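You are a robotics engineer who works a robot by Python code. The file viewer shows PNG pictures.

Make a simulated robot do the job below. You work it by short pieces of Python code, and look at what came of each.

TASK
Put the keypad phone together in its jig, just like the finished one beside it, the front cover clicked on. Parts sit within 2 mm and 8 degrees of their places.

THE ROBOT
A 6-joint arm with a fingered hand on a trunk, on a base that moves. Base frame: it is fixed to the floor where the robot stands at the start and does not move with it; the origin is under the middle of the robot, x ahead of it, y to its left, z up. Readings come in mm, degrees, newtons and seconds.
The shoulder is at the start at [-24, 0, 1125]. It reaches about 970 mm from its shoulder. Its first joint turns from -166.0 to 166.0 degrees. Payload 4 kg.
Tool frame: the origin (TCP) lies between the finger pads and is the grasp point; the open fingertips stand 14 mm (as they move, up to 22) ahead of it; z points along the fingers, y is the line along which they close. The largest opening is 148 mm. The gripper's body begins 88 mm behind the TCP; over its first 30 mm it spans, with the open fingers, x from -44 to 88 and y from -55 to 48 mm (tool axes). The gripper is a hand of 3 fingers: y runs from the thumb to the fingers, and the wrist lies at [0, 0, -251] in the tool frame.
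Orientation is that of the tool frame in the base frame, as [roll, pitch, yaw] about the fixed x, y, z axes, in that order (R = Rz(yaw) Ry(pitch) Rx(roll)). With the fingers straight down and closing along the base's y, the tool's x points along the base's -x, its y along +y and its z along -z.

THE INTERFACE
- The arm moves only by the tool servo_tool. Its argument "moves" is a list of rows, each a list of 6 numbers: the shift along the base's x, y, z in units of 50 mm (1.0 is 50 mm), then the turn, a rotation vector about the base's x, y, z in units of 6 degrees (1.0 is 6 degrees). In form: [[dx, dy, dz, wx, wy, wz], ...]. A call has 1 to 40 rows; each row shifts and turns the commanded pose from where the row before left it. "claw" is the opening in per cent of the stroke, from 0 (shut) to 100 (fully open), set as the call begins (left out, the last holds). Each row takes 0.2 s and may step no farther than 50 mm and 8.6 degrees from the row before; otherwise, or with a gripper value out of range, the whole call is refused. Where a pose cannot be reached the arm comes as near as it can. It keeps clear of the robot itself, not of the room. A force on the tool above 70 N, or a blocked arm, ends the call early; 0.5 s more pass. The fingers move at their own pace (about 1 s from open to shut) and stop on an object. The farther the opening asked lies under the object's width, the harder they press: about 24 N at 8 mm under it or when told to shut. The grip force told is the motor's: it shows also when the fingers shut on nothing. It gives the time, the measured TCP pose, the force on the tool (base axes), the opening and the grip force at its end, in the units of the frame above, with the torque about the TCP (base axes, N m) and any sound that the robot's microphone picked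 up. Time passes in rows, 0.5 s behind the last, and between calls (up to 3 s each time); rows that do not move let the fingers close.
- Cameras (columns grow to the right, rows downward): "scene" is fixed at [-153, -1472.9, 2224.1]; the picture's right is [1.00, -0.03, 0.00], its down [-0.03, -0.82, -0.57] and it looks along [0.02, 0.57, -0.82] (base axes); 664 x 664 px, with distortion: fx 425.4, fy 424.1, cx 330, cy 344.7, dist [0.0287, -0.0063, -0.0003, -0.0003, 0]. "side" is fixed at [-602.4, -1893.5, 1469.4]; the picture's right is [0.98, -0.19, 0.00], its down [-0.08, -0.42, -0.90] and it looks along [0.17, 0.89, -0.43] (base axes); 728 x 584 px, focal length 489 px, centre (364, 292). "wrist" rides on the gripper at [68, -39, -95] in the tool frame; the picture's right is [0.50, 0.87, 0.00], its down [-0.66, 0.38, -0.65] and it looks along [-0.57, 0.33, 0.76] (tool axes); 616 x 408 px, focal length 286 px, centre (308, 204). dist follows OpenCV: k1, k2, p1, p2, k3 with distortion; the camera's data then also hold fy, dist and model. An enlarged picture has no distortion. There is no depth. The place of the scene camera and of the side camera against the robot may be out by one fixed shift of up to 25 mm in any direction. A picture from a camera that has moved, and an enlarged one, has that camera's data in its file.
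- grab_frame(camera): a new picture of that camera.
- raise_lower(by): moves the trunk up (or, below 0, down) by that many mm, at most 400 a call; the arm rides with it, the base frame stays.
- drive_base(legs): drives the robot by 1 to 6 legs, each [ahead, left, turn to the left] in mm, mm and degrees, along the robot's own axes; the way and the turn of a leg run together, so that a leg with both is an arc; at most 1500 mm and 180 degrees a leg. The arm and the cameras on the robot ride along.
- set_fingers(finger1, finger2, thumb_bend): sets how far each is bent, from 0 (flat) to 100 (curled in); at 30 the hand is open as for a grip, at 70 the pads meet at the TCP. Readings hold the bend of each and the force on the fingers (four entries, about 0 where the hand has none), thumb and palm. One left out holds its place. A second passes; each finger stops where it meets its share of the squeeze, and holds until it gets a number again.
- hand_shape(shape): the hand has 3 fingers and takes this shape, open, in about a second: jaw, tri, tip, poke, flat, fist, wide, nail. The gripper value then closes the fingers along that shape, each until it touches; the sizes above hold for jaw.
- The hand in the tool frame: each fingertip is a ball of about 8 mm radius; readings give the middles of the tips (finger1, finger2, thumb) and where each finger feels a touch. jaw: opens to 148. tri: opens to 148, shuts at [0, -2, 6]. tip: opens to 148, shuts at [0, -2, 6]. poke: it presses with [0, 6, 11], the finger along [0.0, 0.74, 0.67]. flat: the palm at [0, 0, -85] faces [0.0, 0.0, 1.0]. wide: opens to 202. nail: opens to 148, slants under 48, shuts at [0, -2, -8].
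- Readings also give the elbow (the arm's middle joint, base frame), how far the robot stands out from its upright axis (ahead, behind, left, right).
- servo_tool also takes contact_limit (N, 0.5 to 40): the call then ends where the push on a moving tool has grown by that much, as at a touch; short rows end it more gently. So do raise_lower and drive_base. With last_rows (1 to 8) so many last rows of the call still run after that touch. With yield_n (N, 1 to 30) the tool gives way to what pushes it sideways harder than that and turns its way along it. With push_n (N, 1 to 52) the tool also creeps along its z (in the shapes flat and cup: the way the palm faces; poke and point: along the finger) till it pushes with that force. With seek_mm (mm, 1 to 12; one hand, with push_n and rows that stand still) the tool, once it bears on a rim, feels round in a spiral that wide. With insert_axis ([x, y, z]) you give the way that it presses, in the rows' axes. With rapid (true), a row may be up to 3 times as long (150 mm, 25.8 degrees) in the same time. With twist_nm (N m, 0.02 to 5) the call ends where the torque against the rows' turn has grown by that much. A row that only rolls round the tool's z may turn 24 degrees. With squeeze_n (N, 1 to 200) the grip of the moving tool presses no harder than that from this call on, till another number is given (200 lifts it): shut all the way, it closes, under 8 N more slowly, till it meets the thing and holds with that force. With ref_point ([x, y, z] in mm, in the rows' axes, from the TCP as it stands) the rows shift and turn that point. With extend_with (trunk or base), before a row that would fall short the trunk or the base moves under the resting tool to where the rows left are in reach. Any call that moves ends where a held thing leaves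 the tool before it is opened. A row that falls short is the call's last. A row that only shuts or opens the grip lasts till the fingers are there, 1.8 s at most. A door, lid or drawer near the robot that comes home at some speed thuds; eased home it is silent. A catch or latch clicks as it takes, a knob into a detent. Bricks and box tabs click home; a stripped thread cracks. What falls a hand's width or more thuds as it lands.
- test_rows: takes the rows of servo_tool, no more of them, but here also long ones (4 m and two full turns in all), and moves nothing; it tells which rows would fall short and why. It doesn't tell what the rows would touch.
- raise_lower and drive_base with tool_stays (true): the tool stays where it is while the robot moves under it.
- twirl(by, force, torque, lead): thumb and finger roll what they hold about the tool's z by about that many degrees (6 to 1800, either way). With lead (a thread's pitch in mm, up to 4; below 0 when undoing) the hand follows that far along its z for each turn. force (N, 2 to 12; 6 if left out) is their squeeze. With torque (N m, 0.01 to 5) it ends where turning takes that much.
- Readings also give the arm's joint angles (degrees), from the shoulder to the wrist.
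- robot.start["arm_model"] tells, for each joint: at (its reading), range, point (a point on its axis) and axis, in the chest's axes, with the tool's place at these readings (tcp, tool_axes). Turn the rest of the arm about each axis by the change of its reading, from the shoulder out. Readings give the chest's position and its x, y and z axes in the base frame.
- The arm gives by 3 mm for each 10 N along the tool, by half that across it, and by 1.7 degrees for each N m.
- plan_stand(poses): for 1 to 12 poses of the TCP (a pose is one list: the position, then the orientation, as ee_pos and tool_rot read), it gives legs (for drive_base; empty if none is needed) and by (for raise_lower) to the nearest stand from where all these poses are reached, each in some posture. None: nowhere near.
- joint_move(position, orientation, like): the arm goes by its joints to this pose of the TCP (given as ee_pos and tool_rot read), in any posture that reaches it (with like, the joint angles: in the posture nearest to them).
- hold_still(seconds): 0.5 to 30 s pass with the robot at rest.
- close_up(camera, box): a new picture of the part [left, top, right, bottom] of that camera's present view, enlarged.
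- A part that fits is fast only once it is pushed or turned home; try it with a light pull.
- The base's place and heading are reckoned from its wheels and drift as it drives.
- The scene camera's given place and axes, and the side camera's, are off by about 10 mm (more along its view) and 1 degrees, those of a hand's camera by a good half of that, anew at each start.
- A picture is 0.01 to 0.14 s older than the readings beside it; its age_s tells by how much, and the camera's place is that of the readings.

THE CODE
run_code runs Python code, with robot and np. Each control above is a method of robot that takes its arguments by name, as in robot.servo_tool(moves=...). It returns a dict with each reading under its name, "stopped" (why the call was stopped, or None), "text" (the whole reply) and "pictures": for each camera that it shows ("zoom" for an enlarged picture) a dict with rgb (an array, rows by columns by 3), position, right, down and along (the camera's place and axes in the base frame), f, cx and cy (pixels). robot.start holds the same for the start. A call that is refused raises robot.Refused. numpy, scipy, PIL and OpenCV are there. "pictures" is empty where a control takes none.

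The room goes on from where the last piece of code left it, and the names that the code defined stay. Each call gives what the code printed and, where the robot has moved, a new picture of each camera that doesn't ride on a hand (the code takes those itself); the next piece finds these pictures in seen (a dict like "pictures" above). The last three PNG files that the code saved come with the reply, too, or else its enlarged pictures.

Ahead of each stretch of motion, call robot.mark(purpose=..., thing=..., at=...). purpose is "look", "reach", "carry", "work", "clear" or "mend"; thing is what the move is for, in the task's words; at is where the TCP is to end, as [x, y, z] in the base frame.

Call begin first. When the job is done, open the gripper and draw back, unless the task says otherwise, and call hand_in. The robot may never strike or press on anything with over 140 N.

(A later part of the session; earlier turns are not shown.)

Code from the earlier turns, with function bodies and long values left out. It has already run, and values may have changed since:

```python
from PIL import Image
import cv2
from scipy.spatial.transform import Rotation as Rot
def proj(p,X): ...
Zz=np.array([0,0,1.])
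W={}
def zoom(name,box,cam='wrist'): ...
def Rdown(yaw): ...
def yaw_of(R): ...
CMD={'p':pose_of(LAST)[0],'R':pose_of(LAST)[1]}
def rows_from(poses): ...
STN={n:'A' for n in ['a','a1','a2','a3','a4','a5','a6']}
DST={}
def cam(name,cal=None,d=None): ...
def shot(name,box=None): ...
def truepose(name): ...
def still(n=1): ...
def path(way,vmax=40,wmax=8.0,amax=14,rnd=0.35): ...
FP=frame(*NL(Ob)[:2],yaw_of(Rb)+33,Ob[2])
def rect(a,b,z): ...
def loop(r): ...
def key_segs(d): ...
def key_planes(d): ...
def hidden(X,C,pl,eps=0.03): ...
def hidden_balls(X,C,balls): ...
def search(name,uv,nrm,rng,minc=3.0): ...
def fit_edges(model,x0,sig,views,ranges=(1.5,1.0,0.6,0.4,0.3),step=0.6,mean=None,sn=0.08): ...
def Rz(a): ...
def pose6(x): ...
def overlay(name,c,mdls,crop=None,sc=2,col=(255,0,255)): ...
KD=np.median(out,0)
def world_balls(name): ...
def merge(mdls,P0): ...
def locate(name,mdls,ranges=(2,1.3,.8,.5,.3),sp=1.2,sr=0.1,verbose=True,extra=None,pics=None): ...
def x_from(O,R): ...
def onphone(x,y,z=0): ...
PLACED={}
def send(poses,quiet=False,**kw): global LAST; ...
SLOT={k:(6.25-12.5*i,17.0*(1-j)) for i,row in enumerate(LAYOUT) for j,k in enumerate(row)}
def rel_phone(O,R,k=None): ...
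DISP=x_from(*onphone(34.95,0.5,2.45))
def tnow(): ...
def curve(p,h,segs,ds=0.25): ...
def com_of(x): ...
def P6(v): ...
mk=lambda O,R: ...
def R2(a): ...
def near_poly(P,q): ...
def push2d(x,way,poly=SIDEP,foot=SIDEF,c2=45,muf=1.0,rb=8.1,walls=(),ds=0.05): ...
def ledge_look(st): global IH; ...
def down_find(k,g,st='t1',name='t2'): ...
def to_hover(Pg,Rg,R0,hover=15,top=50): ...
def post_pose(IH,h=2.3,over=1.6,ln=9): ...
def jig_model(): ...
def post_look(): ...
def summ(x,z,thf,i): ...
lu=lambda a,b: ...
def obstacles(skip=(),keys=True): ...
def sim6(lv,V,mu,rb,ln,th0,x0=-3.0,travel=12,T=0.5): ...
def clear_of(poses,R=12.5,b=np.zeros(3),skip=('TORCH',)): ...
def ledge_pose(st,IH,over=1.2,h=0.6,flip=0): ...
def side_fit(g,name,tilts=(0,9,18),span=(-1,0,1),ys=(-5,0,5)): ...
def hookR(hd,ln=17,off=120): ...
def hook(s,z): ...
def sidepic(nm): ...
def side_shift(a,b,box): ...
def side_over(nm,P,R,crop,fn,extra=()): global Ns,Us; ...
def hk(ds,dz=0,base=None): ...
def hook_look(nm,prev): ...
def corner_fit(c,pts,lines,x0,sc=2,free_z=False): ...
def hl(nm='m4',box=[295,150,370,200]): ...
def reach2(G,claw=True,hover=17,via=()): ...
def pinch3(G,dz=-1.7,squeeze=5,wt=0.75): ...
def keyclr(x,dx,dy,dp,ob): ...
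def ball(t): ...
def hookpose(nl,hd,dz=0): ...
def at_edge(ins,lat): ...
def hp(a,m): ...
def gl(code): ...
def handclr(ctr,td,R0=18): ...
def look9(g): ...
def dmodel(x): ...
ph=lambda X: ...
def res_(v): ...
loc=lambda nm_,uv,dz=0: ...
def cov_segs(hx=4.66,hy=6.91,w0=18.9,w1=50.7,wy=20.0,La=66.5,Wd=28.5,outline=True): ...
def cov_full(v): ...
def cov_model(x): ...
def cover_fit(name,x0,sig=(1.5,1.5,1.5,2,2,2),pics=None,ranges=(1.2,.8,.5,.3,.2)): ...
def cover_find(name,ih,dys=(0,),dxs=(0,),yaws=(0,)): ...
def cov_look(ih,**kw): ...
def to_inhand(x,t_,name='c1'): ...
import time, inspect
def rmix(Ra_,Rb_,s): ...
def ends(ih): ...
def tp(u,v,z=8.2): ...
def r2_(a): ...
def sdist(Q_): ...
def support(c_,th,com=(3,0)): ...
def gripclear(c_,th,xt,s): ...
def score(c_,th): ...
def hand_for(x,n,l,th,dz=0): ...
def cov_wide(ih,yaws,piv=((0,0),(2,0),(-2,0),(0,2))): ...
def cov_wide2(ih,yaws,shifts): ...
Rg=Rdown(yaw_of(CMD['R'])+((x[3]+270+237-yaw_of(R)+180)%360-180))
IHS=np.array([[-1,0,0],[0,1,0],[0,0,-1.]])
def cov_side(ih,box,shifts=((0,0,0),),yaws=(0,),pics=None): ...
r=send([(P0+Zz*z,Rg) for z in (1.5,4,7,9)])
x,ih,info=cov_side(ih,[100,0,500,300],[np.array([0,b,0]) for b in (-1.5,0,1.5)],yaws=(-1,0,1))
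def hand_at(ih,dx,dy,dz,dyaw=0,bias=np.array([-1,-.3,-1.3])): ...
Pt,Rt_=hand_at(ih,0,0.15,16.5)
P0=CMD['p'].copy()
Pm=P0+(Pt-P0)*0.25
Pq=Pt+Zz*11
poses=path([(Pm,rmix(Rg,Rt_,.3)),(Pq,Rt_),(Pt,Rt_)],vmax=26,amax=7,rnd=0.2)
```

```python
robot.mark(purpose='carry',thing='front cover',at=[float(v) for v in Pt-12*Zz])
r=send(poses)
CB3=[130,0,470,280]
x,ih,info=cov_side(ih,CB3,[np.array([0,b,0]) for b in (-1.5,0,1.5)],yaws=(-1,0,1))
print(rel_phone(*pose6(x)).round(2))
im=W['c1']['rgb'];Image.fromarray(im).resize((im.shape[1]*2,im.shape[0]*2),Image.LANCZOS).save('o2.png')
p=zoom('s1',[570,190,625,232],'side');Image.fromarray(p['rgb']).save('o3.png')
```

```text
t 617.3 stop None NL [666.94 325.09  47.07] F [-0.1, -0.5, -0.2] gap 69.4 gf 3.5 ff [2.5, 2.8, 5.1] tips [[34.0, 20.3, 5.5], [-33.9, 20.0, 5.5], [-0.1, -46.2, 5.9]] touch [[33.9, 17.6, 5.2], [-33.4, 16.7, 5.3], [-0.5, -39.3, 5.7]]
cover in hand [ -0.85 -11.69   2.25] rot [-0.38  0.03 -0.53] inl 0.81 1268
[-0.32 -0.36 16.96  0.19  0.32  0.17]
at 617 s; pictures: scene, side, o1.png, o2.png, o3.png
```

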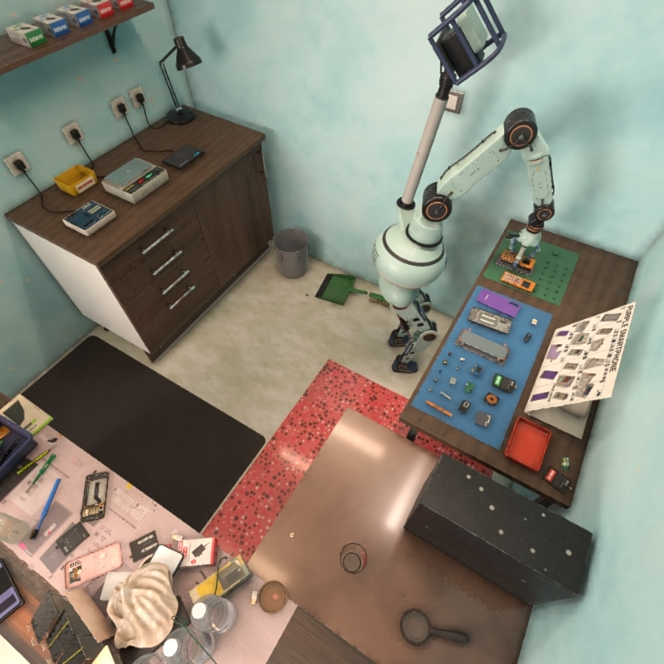

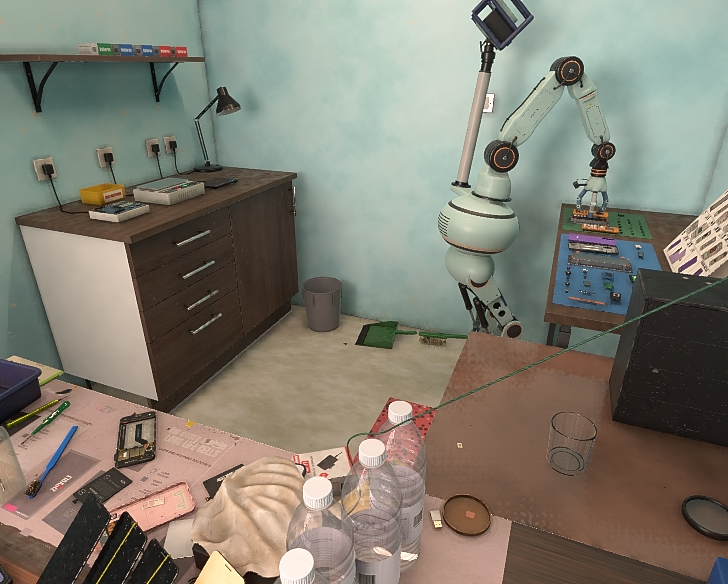

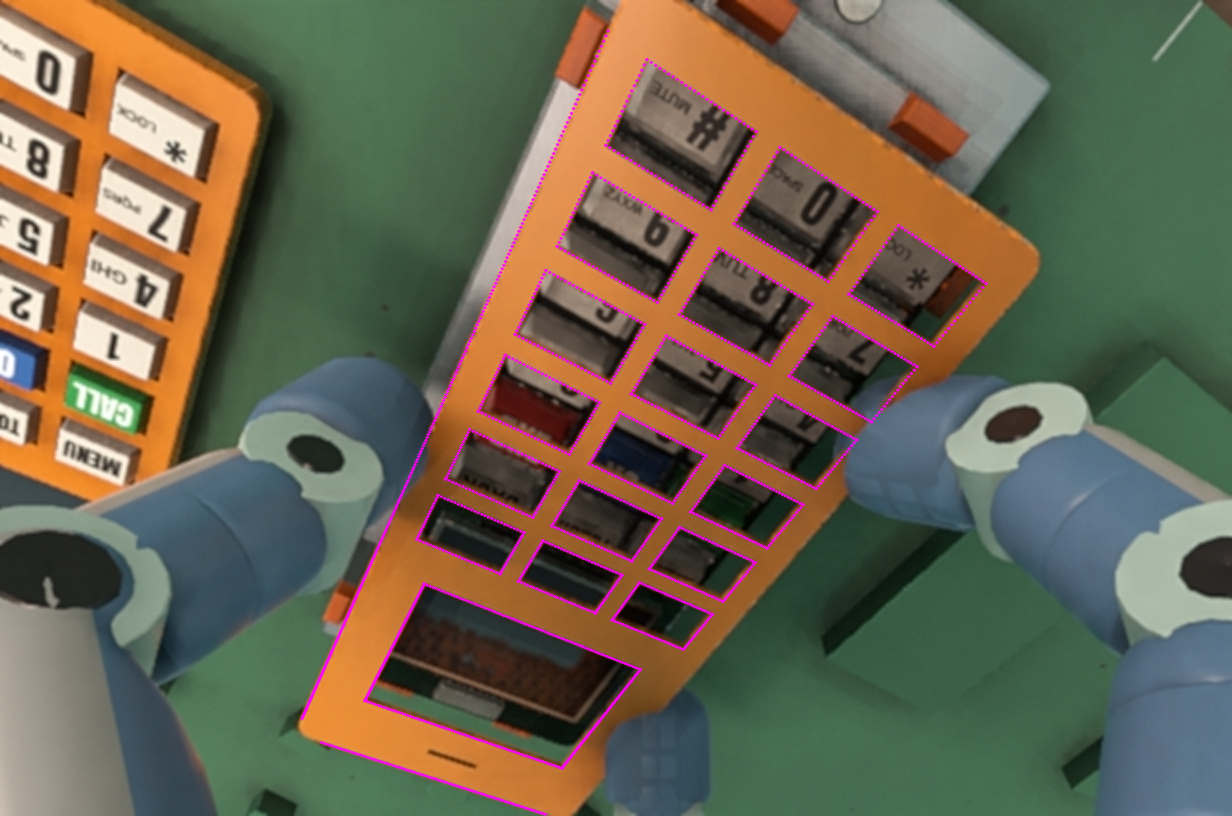

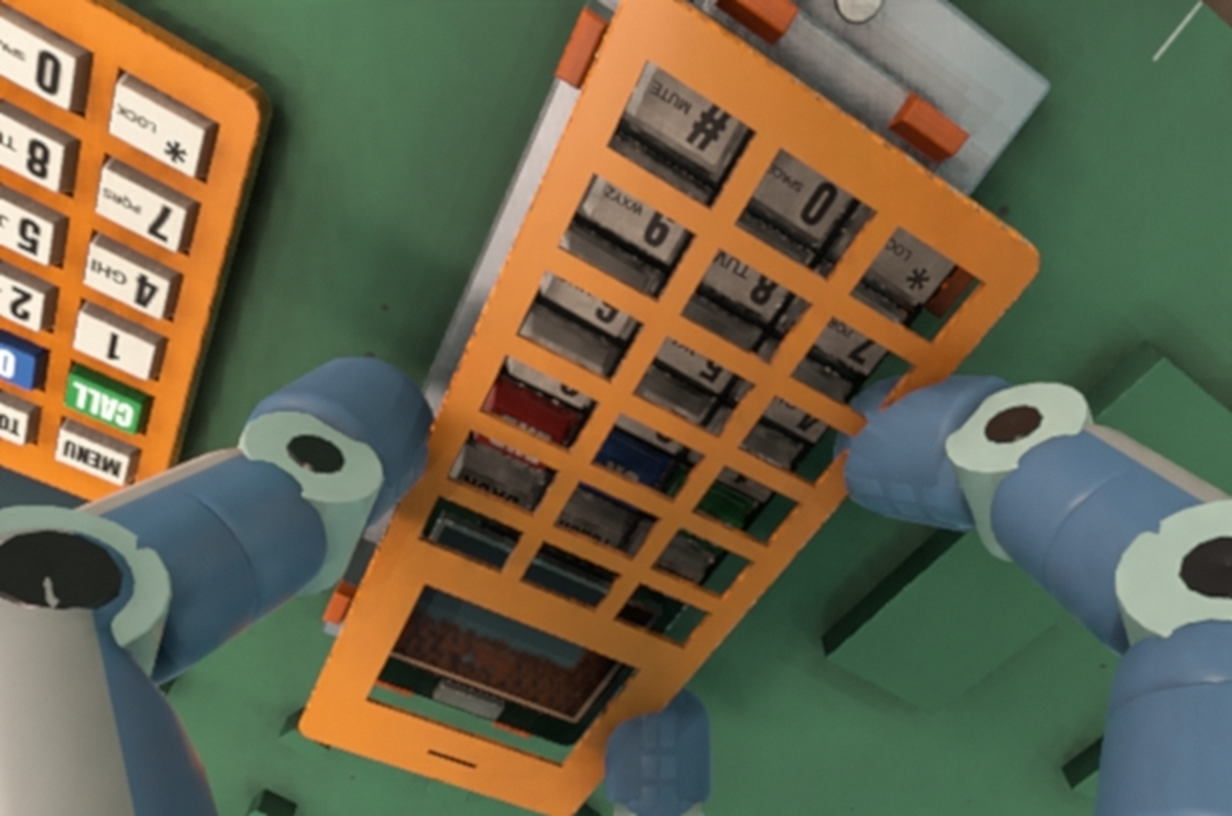

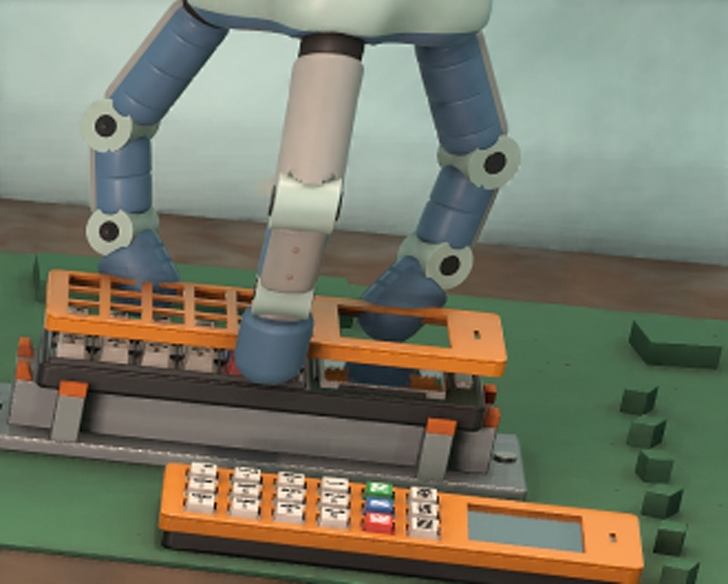

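```python
HOLES=np.array([[a,b,4.64,6.91] for a,b in SLOT.values()]+[[34.65,0,15.85,19.9]])
COVOCC=[None]
if '_hb0' not in globals(): _hb0=hidden_balls
def cover_hides(X,C,O,R,mg=0.3):
    Xl=(X-O)@R;Cl=R.T@(C-O)
    def at(z): t=(z-Cl[2])/(Xl[:,2]-Cl[2]);return Cl[:2]+(Xl[:,:2]-Cl[:2])*t[:,None],t
    a,ta=at(0);b,tb=at(-1.0);s,ts=at(-6.0)
    b=np.where((tb>1)[:,None],Xl[:,:2],b);s=np.where((ts>1)[:,None],Xl[:,:2],s)
    inh=np.zeros(len(X),bool)
    for h in HOLES: inh|=(np.abs(a-h[:2])<h[2:]-mg).all(1)&(np.abs(b-h[:2])<h[2:]-mg).all(1)
    inh&=(np.abs(s)<[65.2-mg,27.4-mg]).all(1)
    out=np.ones(len(X),bool)
    for f in (0,.25,.5,.75,1): out&=~(np.abs(a+(s-a)*f-[-.25,0])<[66.5+mg,28.6+mg]).all(1)
    return ~(inh|out|(ta>1))
def hidden_balls(X,C,balls):
    h=_hb0(X,C,balls)
    if COVOCC[0] is not None: h=h|cover_hides(X,C,*COVOCC[0])
    return h
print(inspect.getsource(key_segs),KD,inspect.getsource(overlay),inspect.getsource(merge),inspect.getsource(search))
```

```text
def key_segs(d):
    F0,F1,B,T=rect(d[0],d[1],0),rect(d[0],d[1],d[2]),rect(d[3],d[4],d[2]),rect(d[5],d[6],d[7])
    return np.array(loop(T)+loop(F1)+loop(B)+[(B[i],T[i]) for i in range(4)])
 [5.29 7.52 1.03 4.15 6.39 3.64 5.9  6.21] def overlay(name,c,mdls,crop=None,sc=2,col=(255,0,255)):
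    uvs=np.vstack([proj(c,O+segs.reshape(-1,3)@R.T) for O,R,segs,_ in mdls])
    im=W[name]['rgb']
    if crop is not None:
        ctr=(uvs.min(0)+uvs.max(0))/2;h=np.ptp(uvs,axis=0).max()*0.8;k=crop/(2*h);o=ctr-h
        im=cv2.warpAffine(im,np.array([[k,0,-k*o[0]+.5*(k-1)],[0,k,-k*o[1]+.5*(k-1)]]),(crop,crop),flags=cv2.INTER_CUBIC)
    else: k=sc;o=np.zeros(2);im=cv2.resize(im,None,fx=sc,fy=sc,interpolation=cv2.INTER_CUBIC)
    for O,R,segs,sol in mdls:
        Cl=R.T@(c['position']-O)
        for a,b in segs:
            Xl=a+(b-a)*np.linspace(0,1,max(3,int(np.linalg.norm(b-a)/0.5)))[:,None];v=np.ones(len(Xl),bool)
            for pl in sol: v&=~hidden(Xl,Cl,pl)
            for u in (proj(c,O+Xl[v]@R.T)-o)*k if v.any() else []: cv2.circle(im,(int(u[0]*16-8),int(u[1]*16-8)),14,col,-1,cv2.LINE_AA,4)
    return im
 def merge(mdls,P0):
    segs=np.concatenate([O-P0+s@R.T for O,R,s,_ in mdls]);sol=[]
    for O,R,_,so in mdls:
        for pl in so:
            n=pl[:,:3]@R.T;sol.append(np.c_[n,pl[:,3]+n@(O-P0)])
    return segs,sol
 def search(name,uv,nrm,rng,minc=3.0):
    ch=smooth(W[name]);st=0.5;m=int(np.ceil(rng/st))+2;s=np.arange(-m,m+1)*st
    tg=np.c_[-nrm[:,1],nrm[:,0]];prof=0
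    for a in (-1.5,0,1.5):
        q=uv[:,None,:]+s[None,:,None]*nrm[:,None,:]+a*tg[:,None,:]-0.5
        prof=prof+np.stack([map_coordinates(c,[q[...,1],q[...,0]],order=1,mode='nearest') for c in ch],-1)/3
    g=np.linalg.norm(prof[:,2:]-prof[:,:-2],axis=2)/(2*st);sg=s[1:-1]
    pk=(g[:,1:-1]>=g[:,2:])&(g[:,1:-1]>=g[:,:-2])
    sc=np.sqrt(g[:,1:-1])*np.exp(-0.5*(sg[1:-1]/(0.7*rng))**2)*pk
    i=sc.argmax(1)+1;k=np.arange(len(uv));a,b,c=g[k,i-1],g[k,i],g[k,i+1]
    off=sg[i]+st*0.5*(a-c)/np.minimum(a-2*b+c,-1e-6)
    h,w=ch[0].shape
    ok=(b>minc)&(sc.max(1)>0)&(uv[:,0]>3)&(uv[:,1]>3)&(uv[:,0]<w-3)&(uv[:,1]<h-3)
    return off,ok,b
at 617 s; pictures: none, as the robot has not moved
```

```python
def full_models():
    out=[]
    for k,xk in PLACED.items():
        O,R=pose6(xk);sg=key_segs(KD);out.append((O,R,sg[:8],[key_planes(KD)]))
    O,R=pose6(DISP);out.append((O,R,np.array(loop(rect(17,21,0))+loop(rect(18,22,0))),[]));return out
def bright(name,g=0.6):
    return (255*(W[name]['rgb']/255.)**g).astype(np.uint8)
def draw_occ(name,mdls,cov,sc=2,g=0.6):
    c=cam(name);im=cv2.resize(bright(name,g),None,fx=sc,fy=sc,interpolation=cv2.INTER_CUBIC)
    segs,sol=merge(mdls,np.zeros(3))
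    X=np.concatenate([a+(b-a)*np.linspace(0,1,max(3,int(np.linalg.norm(b-a)/0.7)))[:,None] for a,b in segs])
    v=~cover_hides(X,c['position'],*cov,mg=0.05)
    for pl in sol: v&=~hidden(X,c['position'],pl)
    for u in proj(c,X[v])*sc: cv2.circle(im,(int(u[0]*16-8),int(u[1]*16-8)),14,(0,255,255),-1,cv2.LINE_AA,4)
    return im
def phone_loc(name,ih,mdls,pics=None,starts=((0,0,0),),ranges=(.8,.5,.3),sr=0.15):
    d0=DST[name].copy();best=None
    for s_ in starts:
        DST[name]=d0+np.r_[s_,0,0,0]
        for rg in (ranges[:1],ranges[1:]):
            P,R=truepose(name);COVOCC[0]=(P+R@ih[0],R@ih[1])
            info=locate(name,mdls,ranges=rg,sp=1.0,sr=sr,verbose=False,pics=pics)
        P,R=truepose(name);rp=rel_phone(P+R@ih[0],R@ih[1])
        print(s_,info['n'],info['inl'],rp.round(2))
        if best is None or info['inl']>best[0]: best=(info['inl'],DST[name].copy(),rp)
    COVOCC[0]=None;DST[name]=best[1];return best[2]
MD=full_models()
rp=phone_loc('c1',ih,MD,starts=[(0,0,0),(.8,0,0),(-.8,0,0),(0,.8,0),(0,-.8,0),(0,0,1),(0,0,-1)])
P,R=truepose('c1');print(rp,P-CMD['p'])
Image.fromarray(draw_occ('c1',MD,(P+R@ih[0],R@ih[1]))).save('o1.png')
```

```text
(0, 0, 0) 649 0.29 [-0.37 -0.83 16.67  0.27 -0.38  0.14]
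(0.8, 0, 0) 730 0.41 [ 0.96 -0.   16.47 -0.45  0.19  0.04]
(-0.8, 0, 0) 648 0.33 [-0.74 -0.97 17.35  0.02  0.36  0.42]
(0, 0.8, 0) 575 0.31 [-0.4   0.79 16.76 -0.13  0.16  0.1 ]
(0, -0.8, 0) 790 0.47 [ 0.9  -0.87 16.66  0.45  0.38  0.44]
(0, 0, 1) 650 0.32 [ 0.48 -0.11 17.65 -0.49  0.87 -0.17]
(0, 0, -1) 623 0.32 [-0.29 -0.7  16.49  0.19 -0.05  0.33]
[ 0.9  -0.87 16.66  0.45  0.38  0.44] [-0.58 -1.23 -1.36]
at 617 s; pictures: o1.png
```

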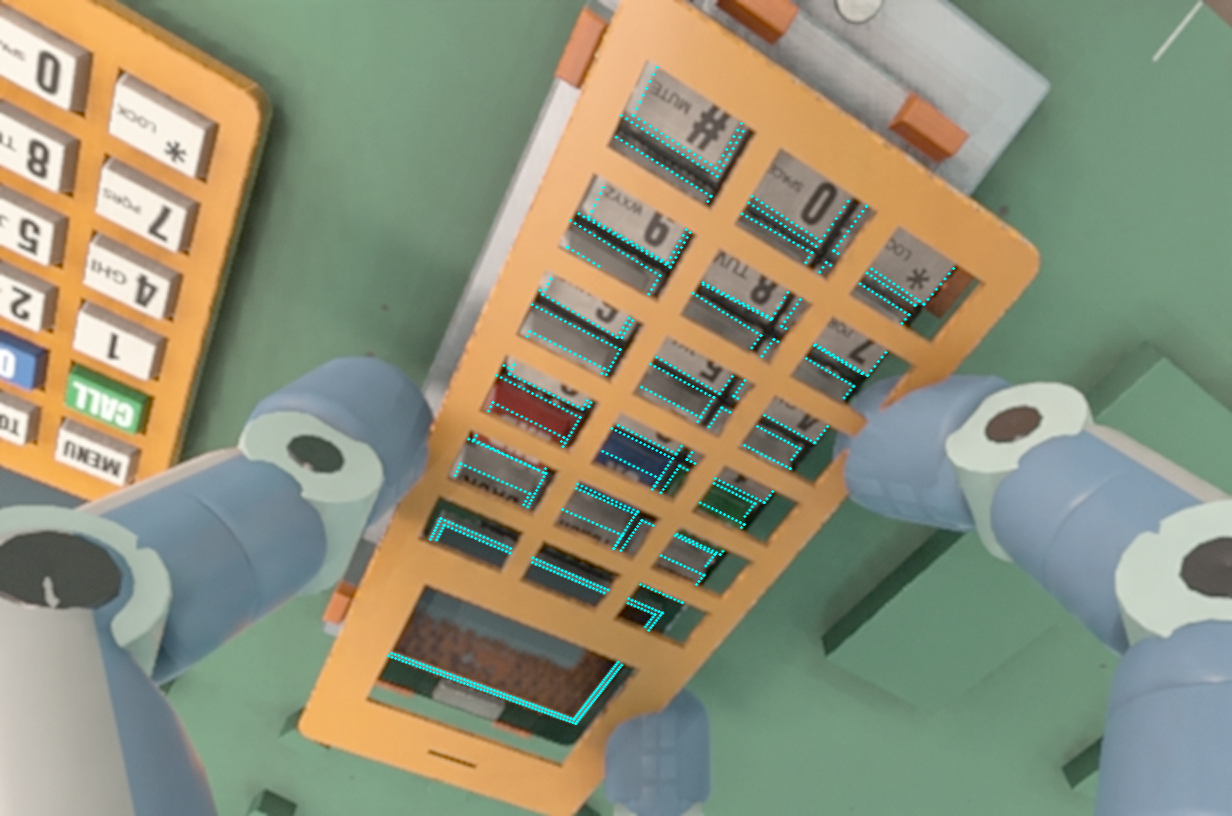

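```python
def multi(name,boxes,gam=0.6):
    ns=[]
    for i,b in enumerate(boxes):
        n_=f'{name}_{i}';p=zoom(n_,b);p['rgb0']=p['rgb'];p['rgb']=(255*(p['rgb']/255.)**gam).astype(np.uint8);STN[n_]=name;ns.append(n_)
    return ns
BX=[[255,10,420,119],[232,90,397,199],[200,170,365,279]]
ns=multi('c1',BX)
def refit_cover(name,ns,ih):
    P,R=truepose(name);x0=x_from(P+R@ih[0],R@ih[1]);bl=world_balls(name);COVOCC[0]=None
    x,info=fit_edges(cov_model,x0,(1.5,1.5,1.5,2,2,2),[(n_,cam(n_),bl) for n_ in ns],ranges=(.6,.4,.3,.2),step=.8)
    O,Ro=pose6(x);ih=(R.T@(O-P),R.T@Ro)
    print('cover in hand',ih[0].round(2),'rot',Rot.from_matrix(ih[1]@IHS.T).as_rotvec(degrees=True).round(2),'inl',info['inl'],info['n']);return ih
ih=refit_cover('c1',ns,ih)
rp=phone_loc('c1',ih,MD,pics=ns,starts=[(0,0,0),(.5,0,0),(-.5,0,0),(0,.5,0),(0,-.5,0),(0,0,.7),(0,0,-.7)],ranges=(.7,.5,.3,.2))
P,R=truepose('c1');print(rp,P-CMD['p'])
for i,n_ in enumerate(ns): Image.fromarray(draw_occ(n_,MD,(P+R@ih[0],R@ih[1]),g=1)).save(f'o{i+1}.png')
```

```text
cover in hand [ -0.82 -11.64   2.24] rot [-0.48  0.05 -0.56] inl 0.39 1613
(0, 0, 0) 1099 0.34 [ 0.95 -0.54 16.39  0.05 -0.04  0.31]
(0.5, 0, 0) 1096 0.34 [ 0.95 -0.55 16.38  0.08 -0.05  0.31]
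(-0.5, 0, 0) 1099 0.33 [ 0.85 -0.76 16.65  0.26  0.13  0.44]
(0, 0.5, 0) 1098 0.34 [ 0.95 -0.55 16.4   0.06 -0.03  0.31]
(0, -0.5, 0) 1075 0.33 [ 0.93 -0.86 16.45  0.45 -0.01  0.53]
(0, 0, 0.7) 1098 0.34 [ 0.95 -0.55 16.4   0.07 -0.03  0.31]
(0, 0, -0.7) 1102 0.33 [ 0.92 -0.62 16.49  0.15  0.04  0.35]
[ 0.95 -0.54 16.39  0.05 -0.04  0.31] [-0.34 -1.03 -1.76]
at 617 s; pictures: o1.png, o2.png, o3.png
```

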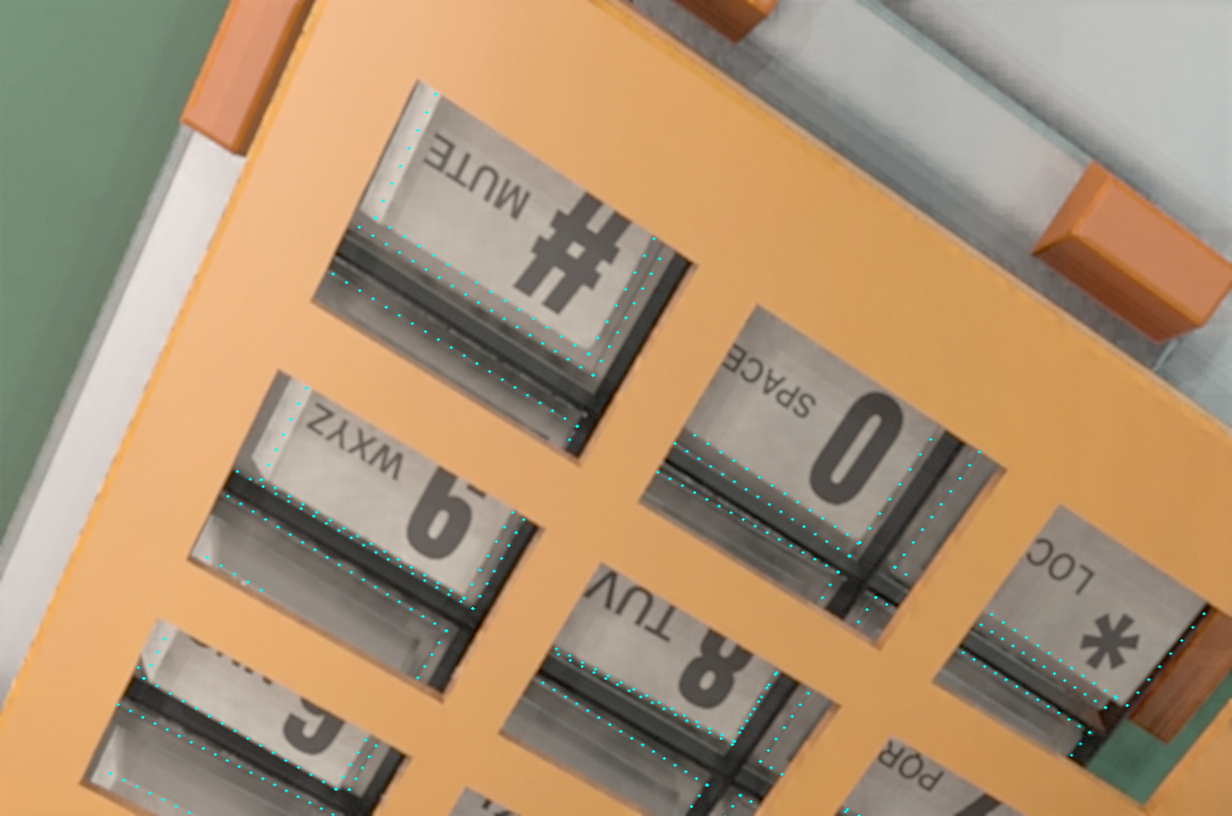

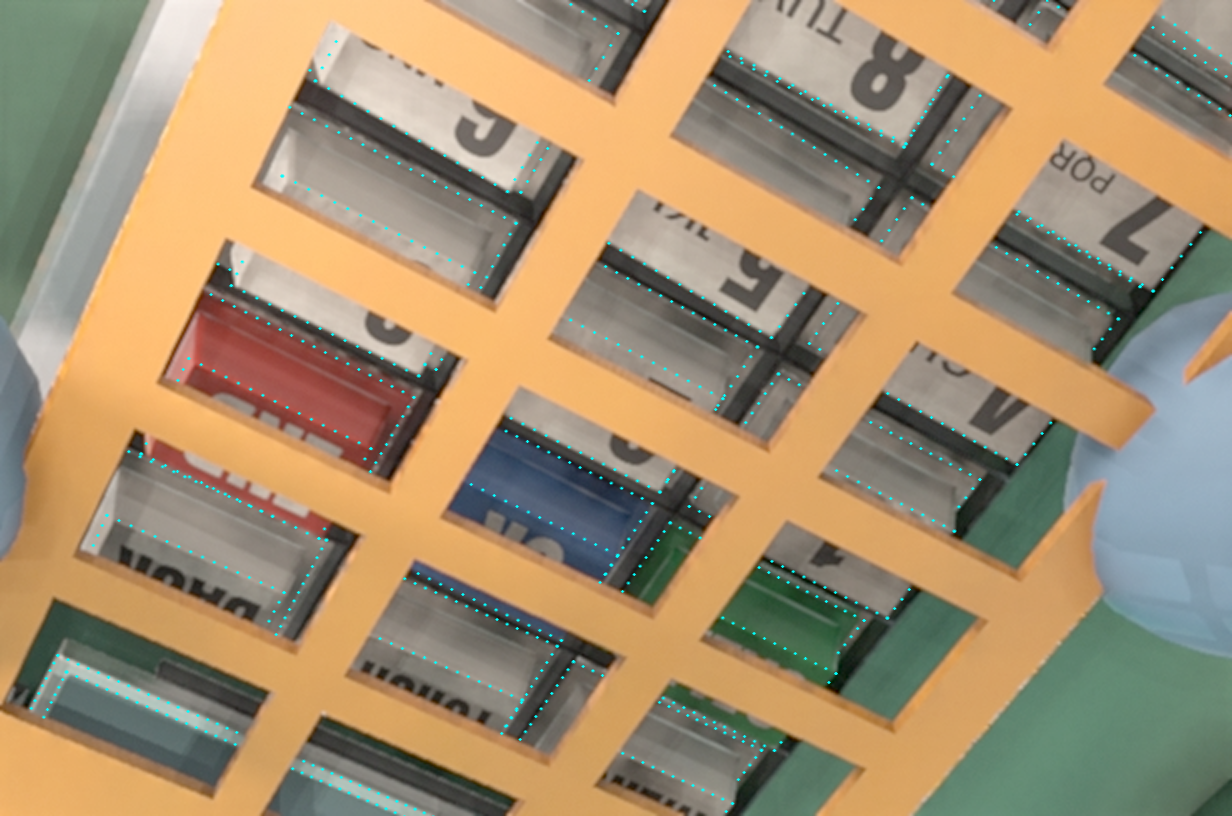

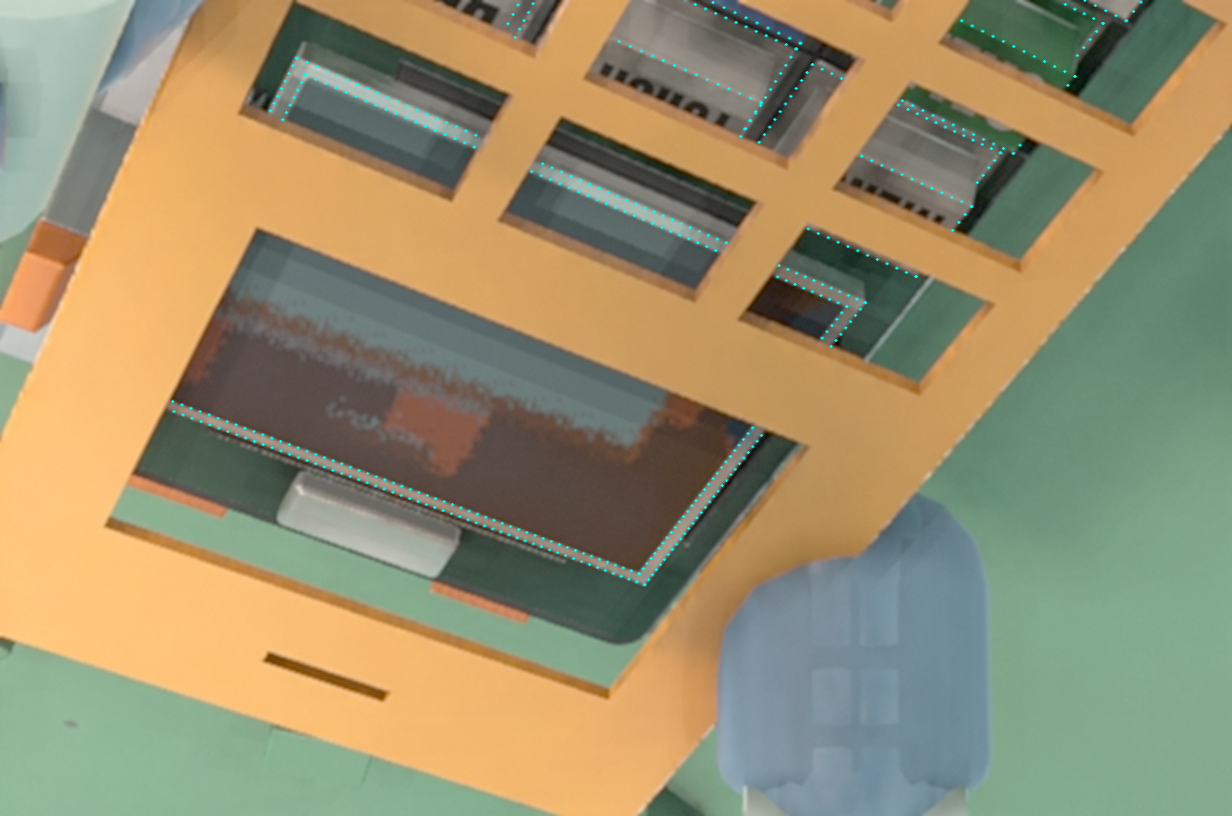

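```python
def cov_move(rp,tgt,dyaw=None,n=3,tilt=(0,0),**kw):
    d=FP[1]@(np.array(tgt,float)-rp[:3]);dyaw=-rp[5] if dyaw is None else dyaw
    P0,R0=CMD['p'].copy(),CMD['R'].copy();c_=R0@ih[0];poses=[]
    for i,s in enumerate(np.sin(np.linspace(0,np.pi/2,n+1)[1:])):
        sx=min(1,s*1.4);Rd=Rot.from_rotvec(FP[1]@np.array([tilt[0],tilt[1],dyaw])*sx,degrees=True).as_matrix()
        poses.append((P0+c_-Rd@c_+d*[sx,sx,s],Rd@R0))
    return send(poses,**kw)
def cov_meas(guess,starts=((0,0,0),(.6,0,0),(-.6,0,0),(0,.6,0),(0,-.6,0),(0,0,.8),(0,0,-.8))):
    global ih,ns
    shot('c1',CB3);DST['c1']=np.zeros(6);ns=multi('c1',BX)
    P,R=truepose('c1');x0=x_from(P+R@ih[0],R@ih[1]);COVOCC[0]=None
    x,info=fit_edges(cov_model,x0,(2,2,2,2,2,2),[('c1',cam('c1'),world_balls('c1'))],ranges=(1.5,1,.6,.4),step=1.5)
    O,Ro=pose6(x);ih=refit_cover('c1',ns,(R.T@(O-P),R.T@Ro))
    DST['c1'][:3]=onphone(*guess)[0]-(P+R@ih[0])
    rp=phone_loc('c1',ih,MD,pics=ns,starts=starts,ranges=(.7,.5,.3,.2))
    P,R=truepose('c1');print('COVER',rp.round(2),'true-cmd',(P-CMD['p']).round(2))
    for i,n_ in enumerate(ns): Image.fromarray(draw_occ(n_,MD,(P+R@ih[0],R@ih[1]),g=1)).save(f'o{i+1}.png')
    return rp
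r=cov_move(rp,(0,0.15,9.3),n=4)
rp=cov_meas((0,.15,9.3))
```

```text
t 618.3 stop None NL [664.49 326.84  42.37] F [1.1, -1.1, 4.3] gap 70.4 gf 4.3 ff [2.5, 7.8, 5.4] tips [[34.0, 20.3, 5.5], [-34.9, 20.5, 5.5], [-0.1, -46.2, 5.9]] touch [[33.7, 16.7, 5.2], [-35.9, 16.0, 10.2], [0.7, -41.0, 5.9]]
cover in hand [ -0.96 -11.84   2.15] rot [-0.81 -0.39 -0.23] inl 0.39 1596
(0, 0, 0) 730 0.26 [-0.18  0.35  9.24  1.12 -0.59 -0.59]
(0.6, 0, 0) 704 0.24 [ 0.22  0.09 10.53  0.51 -0.43 -0.63]
(-0.6, 0, 0) 664 0.24 [-0.11 -0.21  8.83  1.38 -1.71 -0.78]
(0, 0.6, 0) 734 0.23 [-0.33  0.3   9.39  1.5  -0.54 -0.7 ]
(0, -0.6, 0) 624 0.23 [ 1.01 -0.01  8.38  0.84 -1.35 -0.53]
(0, 0, 0.8) 877 0.27 [-0.21 -0.1  11.64  0.2  -0.26 -0.59]
(0, 0, -0.8) 687 0.25 [-0.05 -0.16  8.91  1.19 -0.82 -0.55]
COVER [-0.21 -0.1  11.64  0.2  -0.26 -0.59] true-cmd [-0.59 -0.9   0.46]
at 618 s; pictures: scene, side, o1.png, o2.png, o3.png
```

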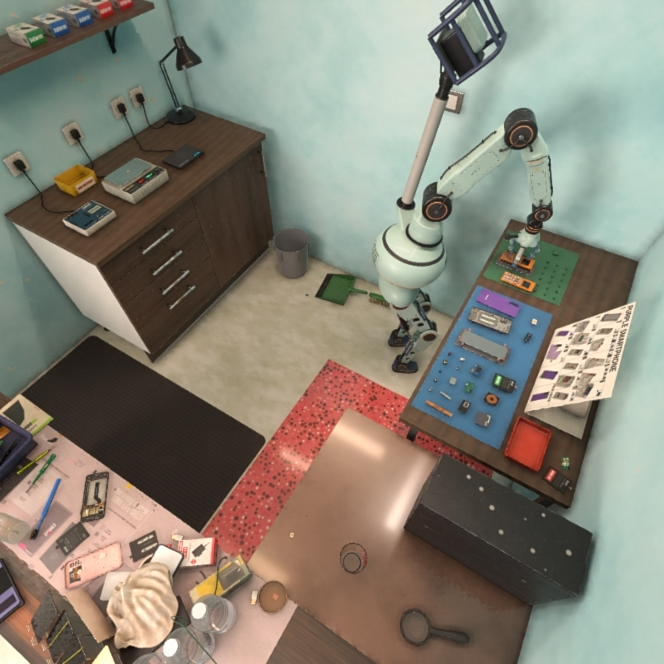

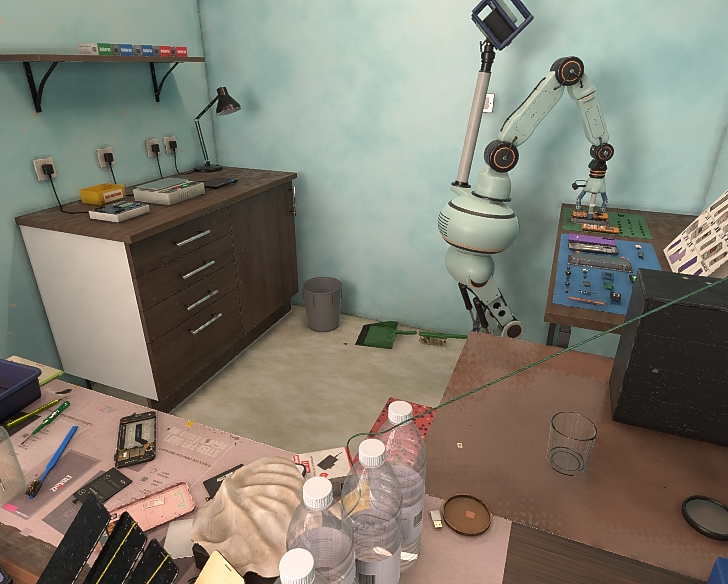

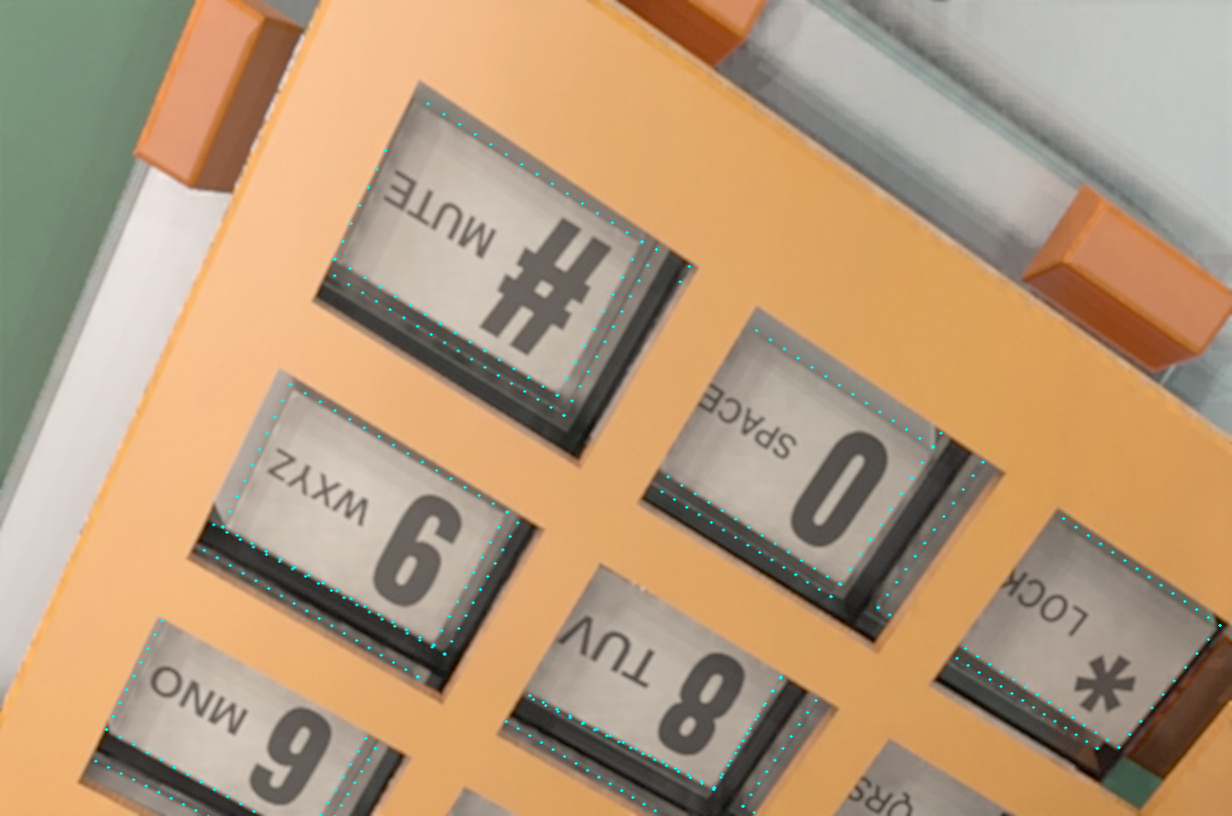

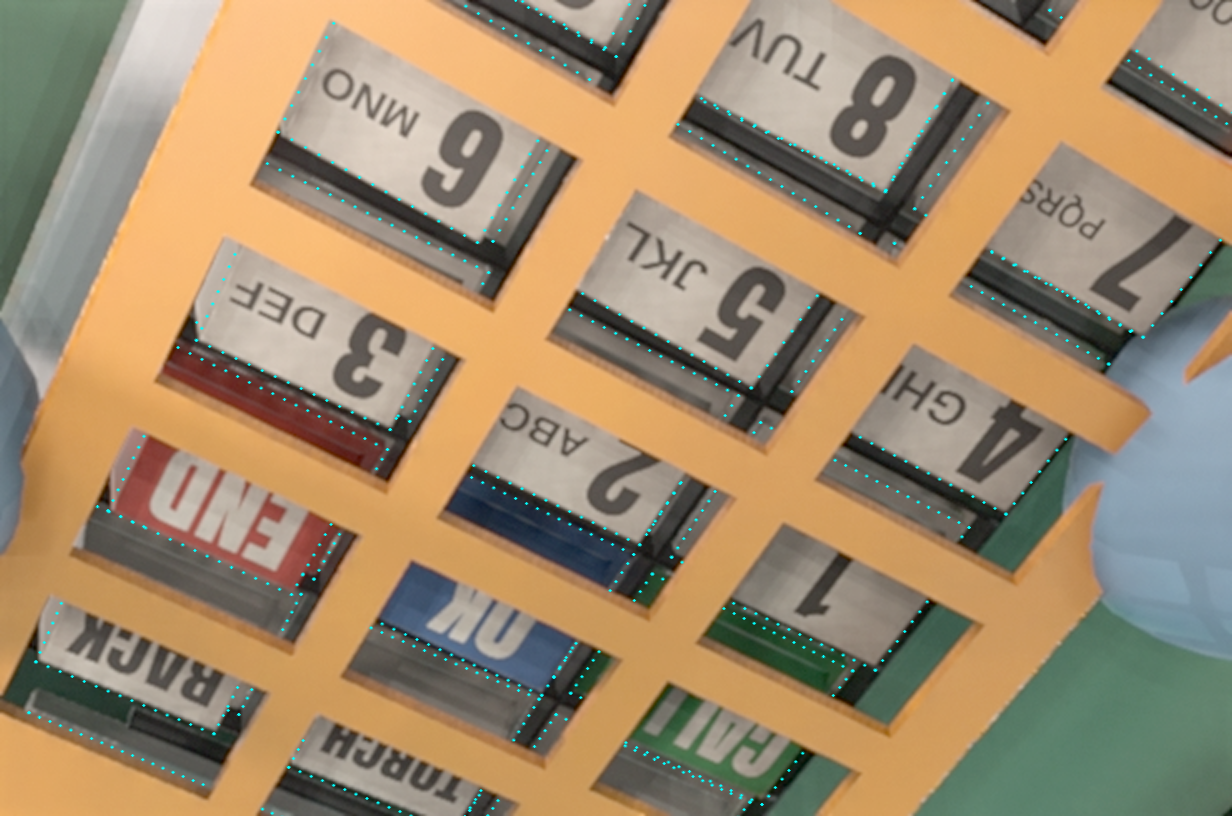

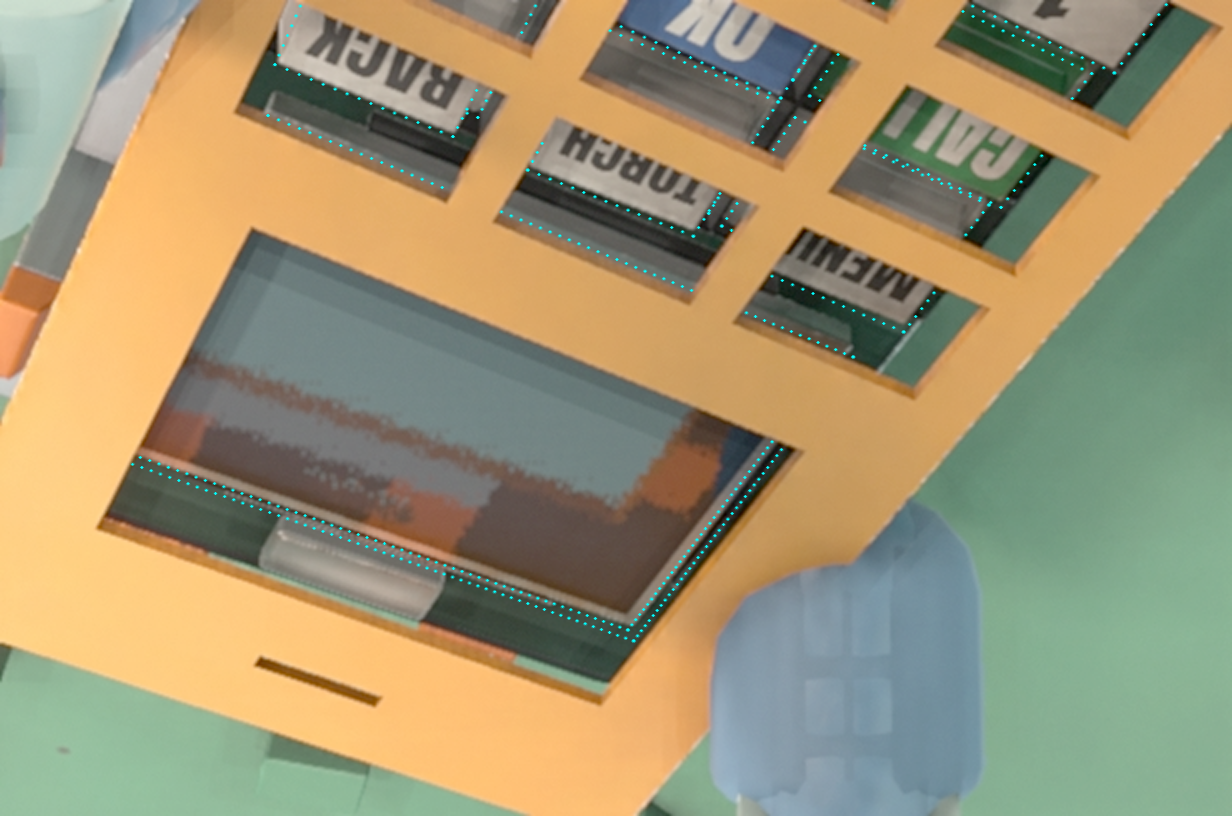

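```python
P0=CMD['p'].copy()
r=send([(P0+Zz*z,CMD['R']) for z in (1.8,3.3)])
r=send(still(3),squeeze_n=2)
rp=cov_meas((0,0,12.8),starts=((0,0,0),(.6,0,0),(-.6,0,0),(0,.6,0),(0,-.6,0),(0,0,.8),(0,0,-.8),(.6,0,.8)))
```

```text
t 619.0 stop None NL [665.74 326.93  43.07] F [-0.1, -0.7, 0.0] gap 69.9 gf 4.3 ff [2.5, 2.8, 5.2] tips [[34.0, 20.3, 5.5], [-33.5, 19.9, 4.4], [-0.1, -46.2, 5.9]] touch [[34.4, 17.3, 5.1], [-34.4, 17.2, 5.2], [0.0, -41.0, 5.8]]
t 619.8 stop None NL [665.66 326.88  43.07] F [-0.19, -0.04, 0.27] gap 70.6 gf 1.7 ff [1.7, 2.0, 3.3] tips [[34.2, 21.2, 4.7], [-34.4, 21.8, 5.5], [-0.1, -46.2, 5.9]] touch [[34.9, 17.3, 4.5], [-34.1, 17.0, 4.8], [0.5, -39.3, 6.4]]
cover in hand [ -0.72 -11.35   2.18] rot [-0.08 -0.02 -0.76] inl 0.39 1628
(0, 0, 0) 951 0.34 [-0.29 -0.03 13.09  0.31 -0.41  0.27]
(0.6, 0, 0) 868 0.31 [ 0.04  0.24 12.51  0.19 -0.71  0.14]
(-0.6, 0, 0) 964 0.3 [-0.45 -0.29 13.53  0.41  0.33  0.3 ]
(0, 0.6, 0) 933 0.32 [-0.44  0.54 13.42  0.05 -0.19  0.02]
(0, -0.6, 0) 884 0.3 [-0.11 -0.23 12.75 -0.03 -0.61  0.02]
(0, 0, 0.8) 950 0.33 [-0.26  0.05 13.03  0.22 -0.45  0.16]
(0, 0, -0.8) 958 0.29 [-0.43 -0.26 13.46  0.24  0.26  0.25]
(0.6, 0, 0.8) 741 0.21 [-0.1   0.24 14.76 -0.24  0.42  0.03]
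COVER [-0.29 -0.03 13.09  0.31 -0.41  0.27] true-cmd [-0.8  -1.33 -1.2 ]
at 620 s; pictures: scene, side, o1.png, o2.png, o3.png
```

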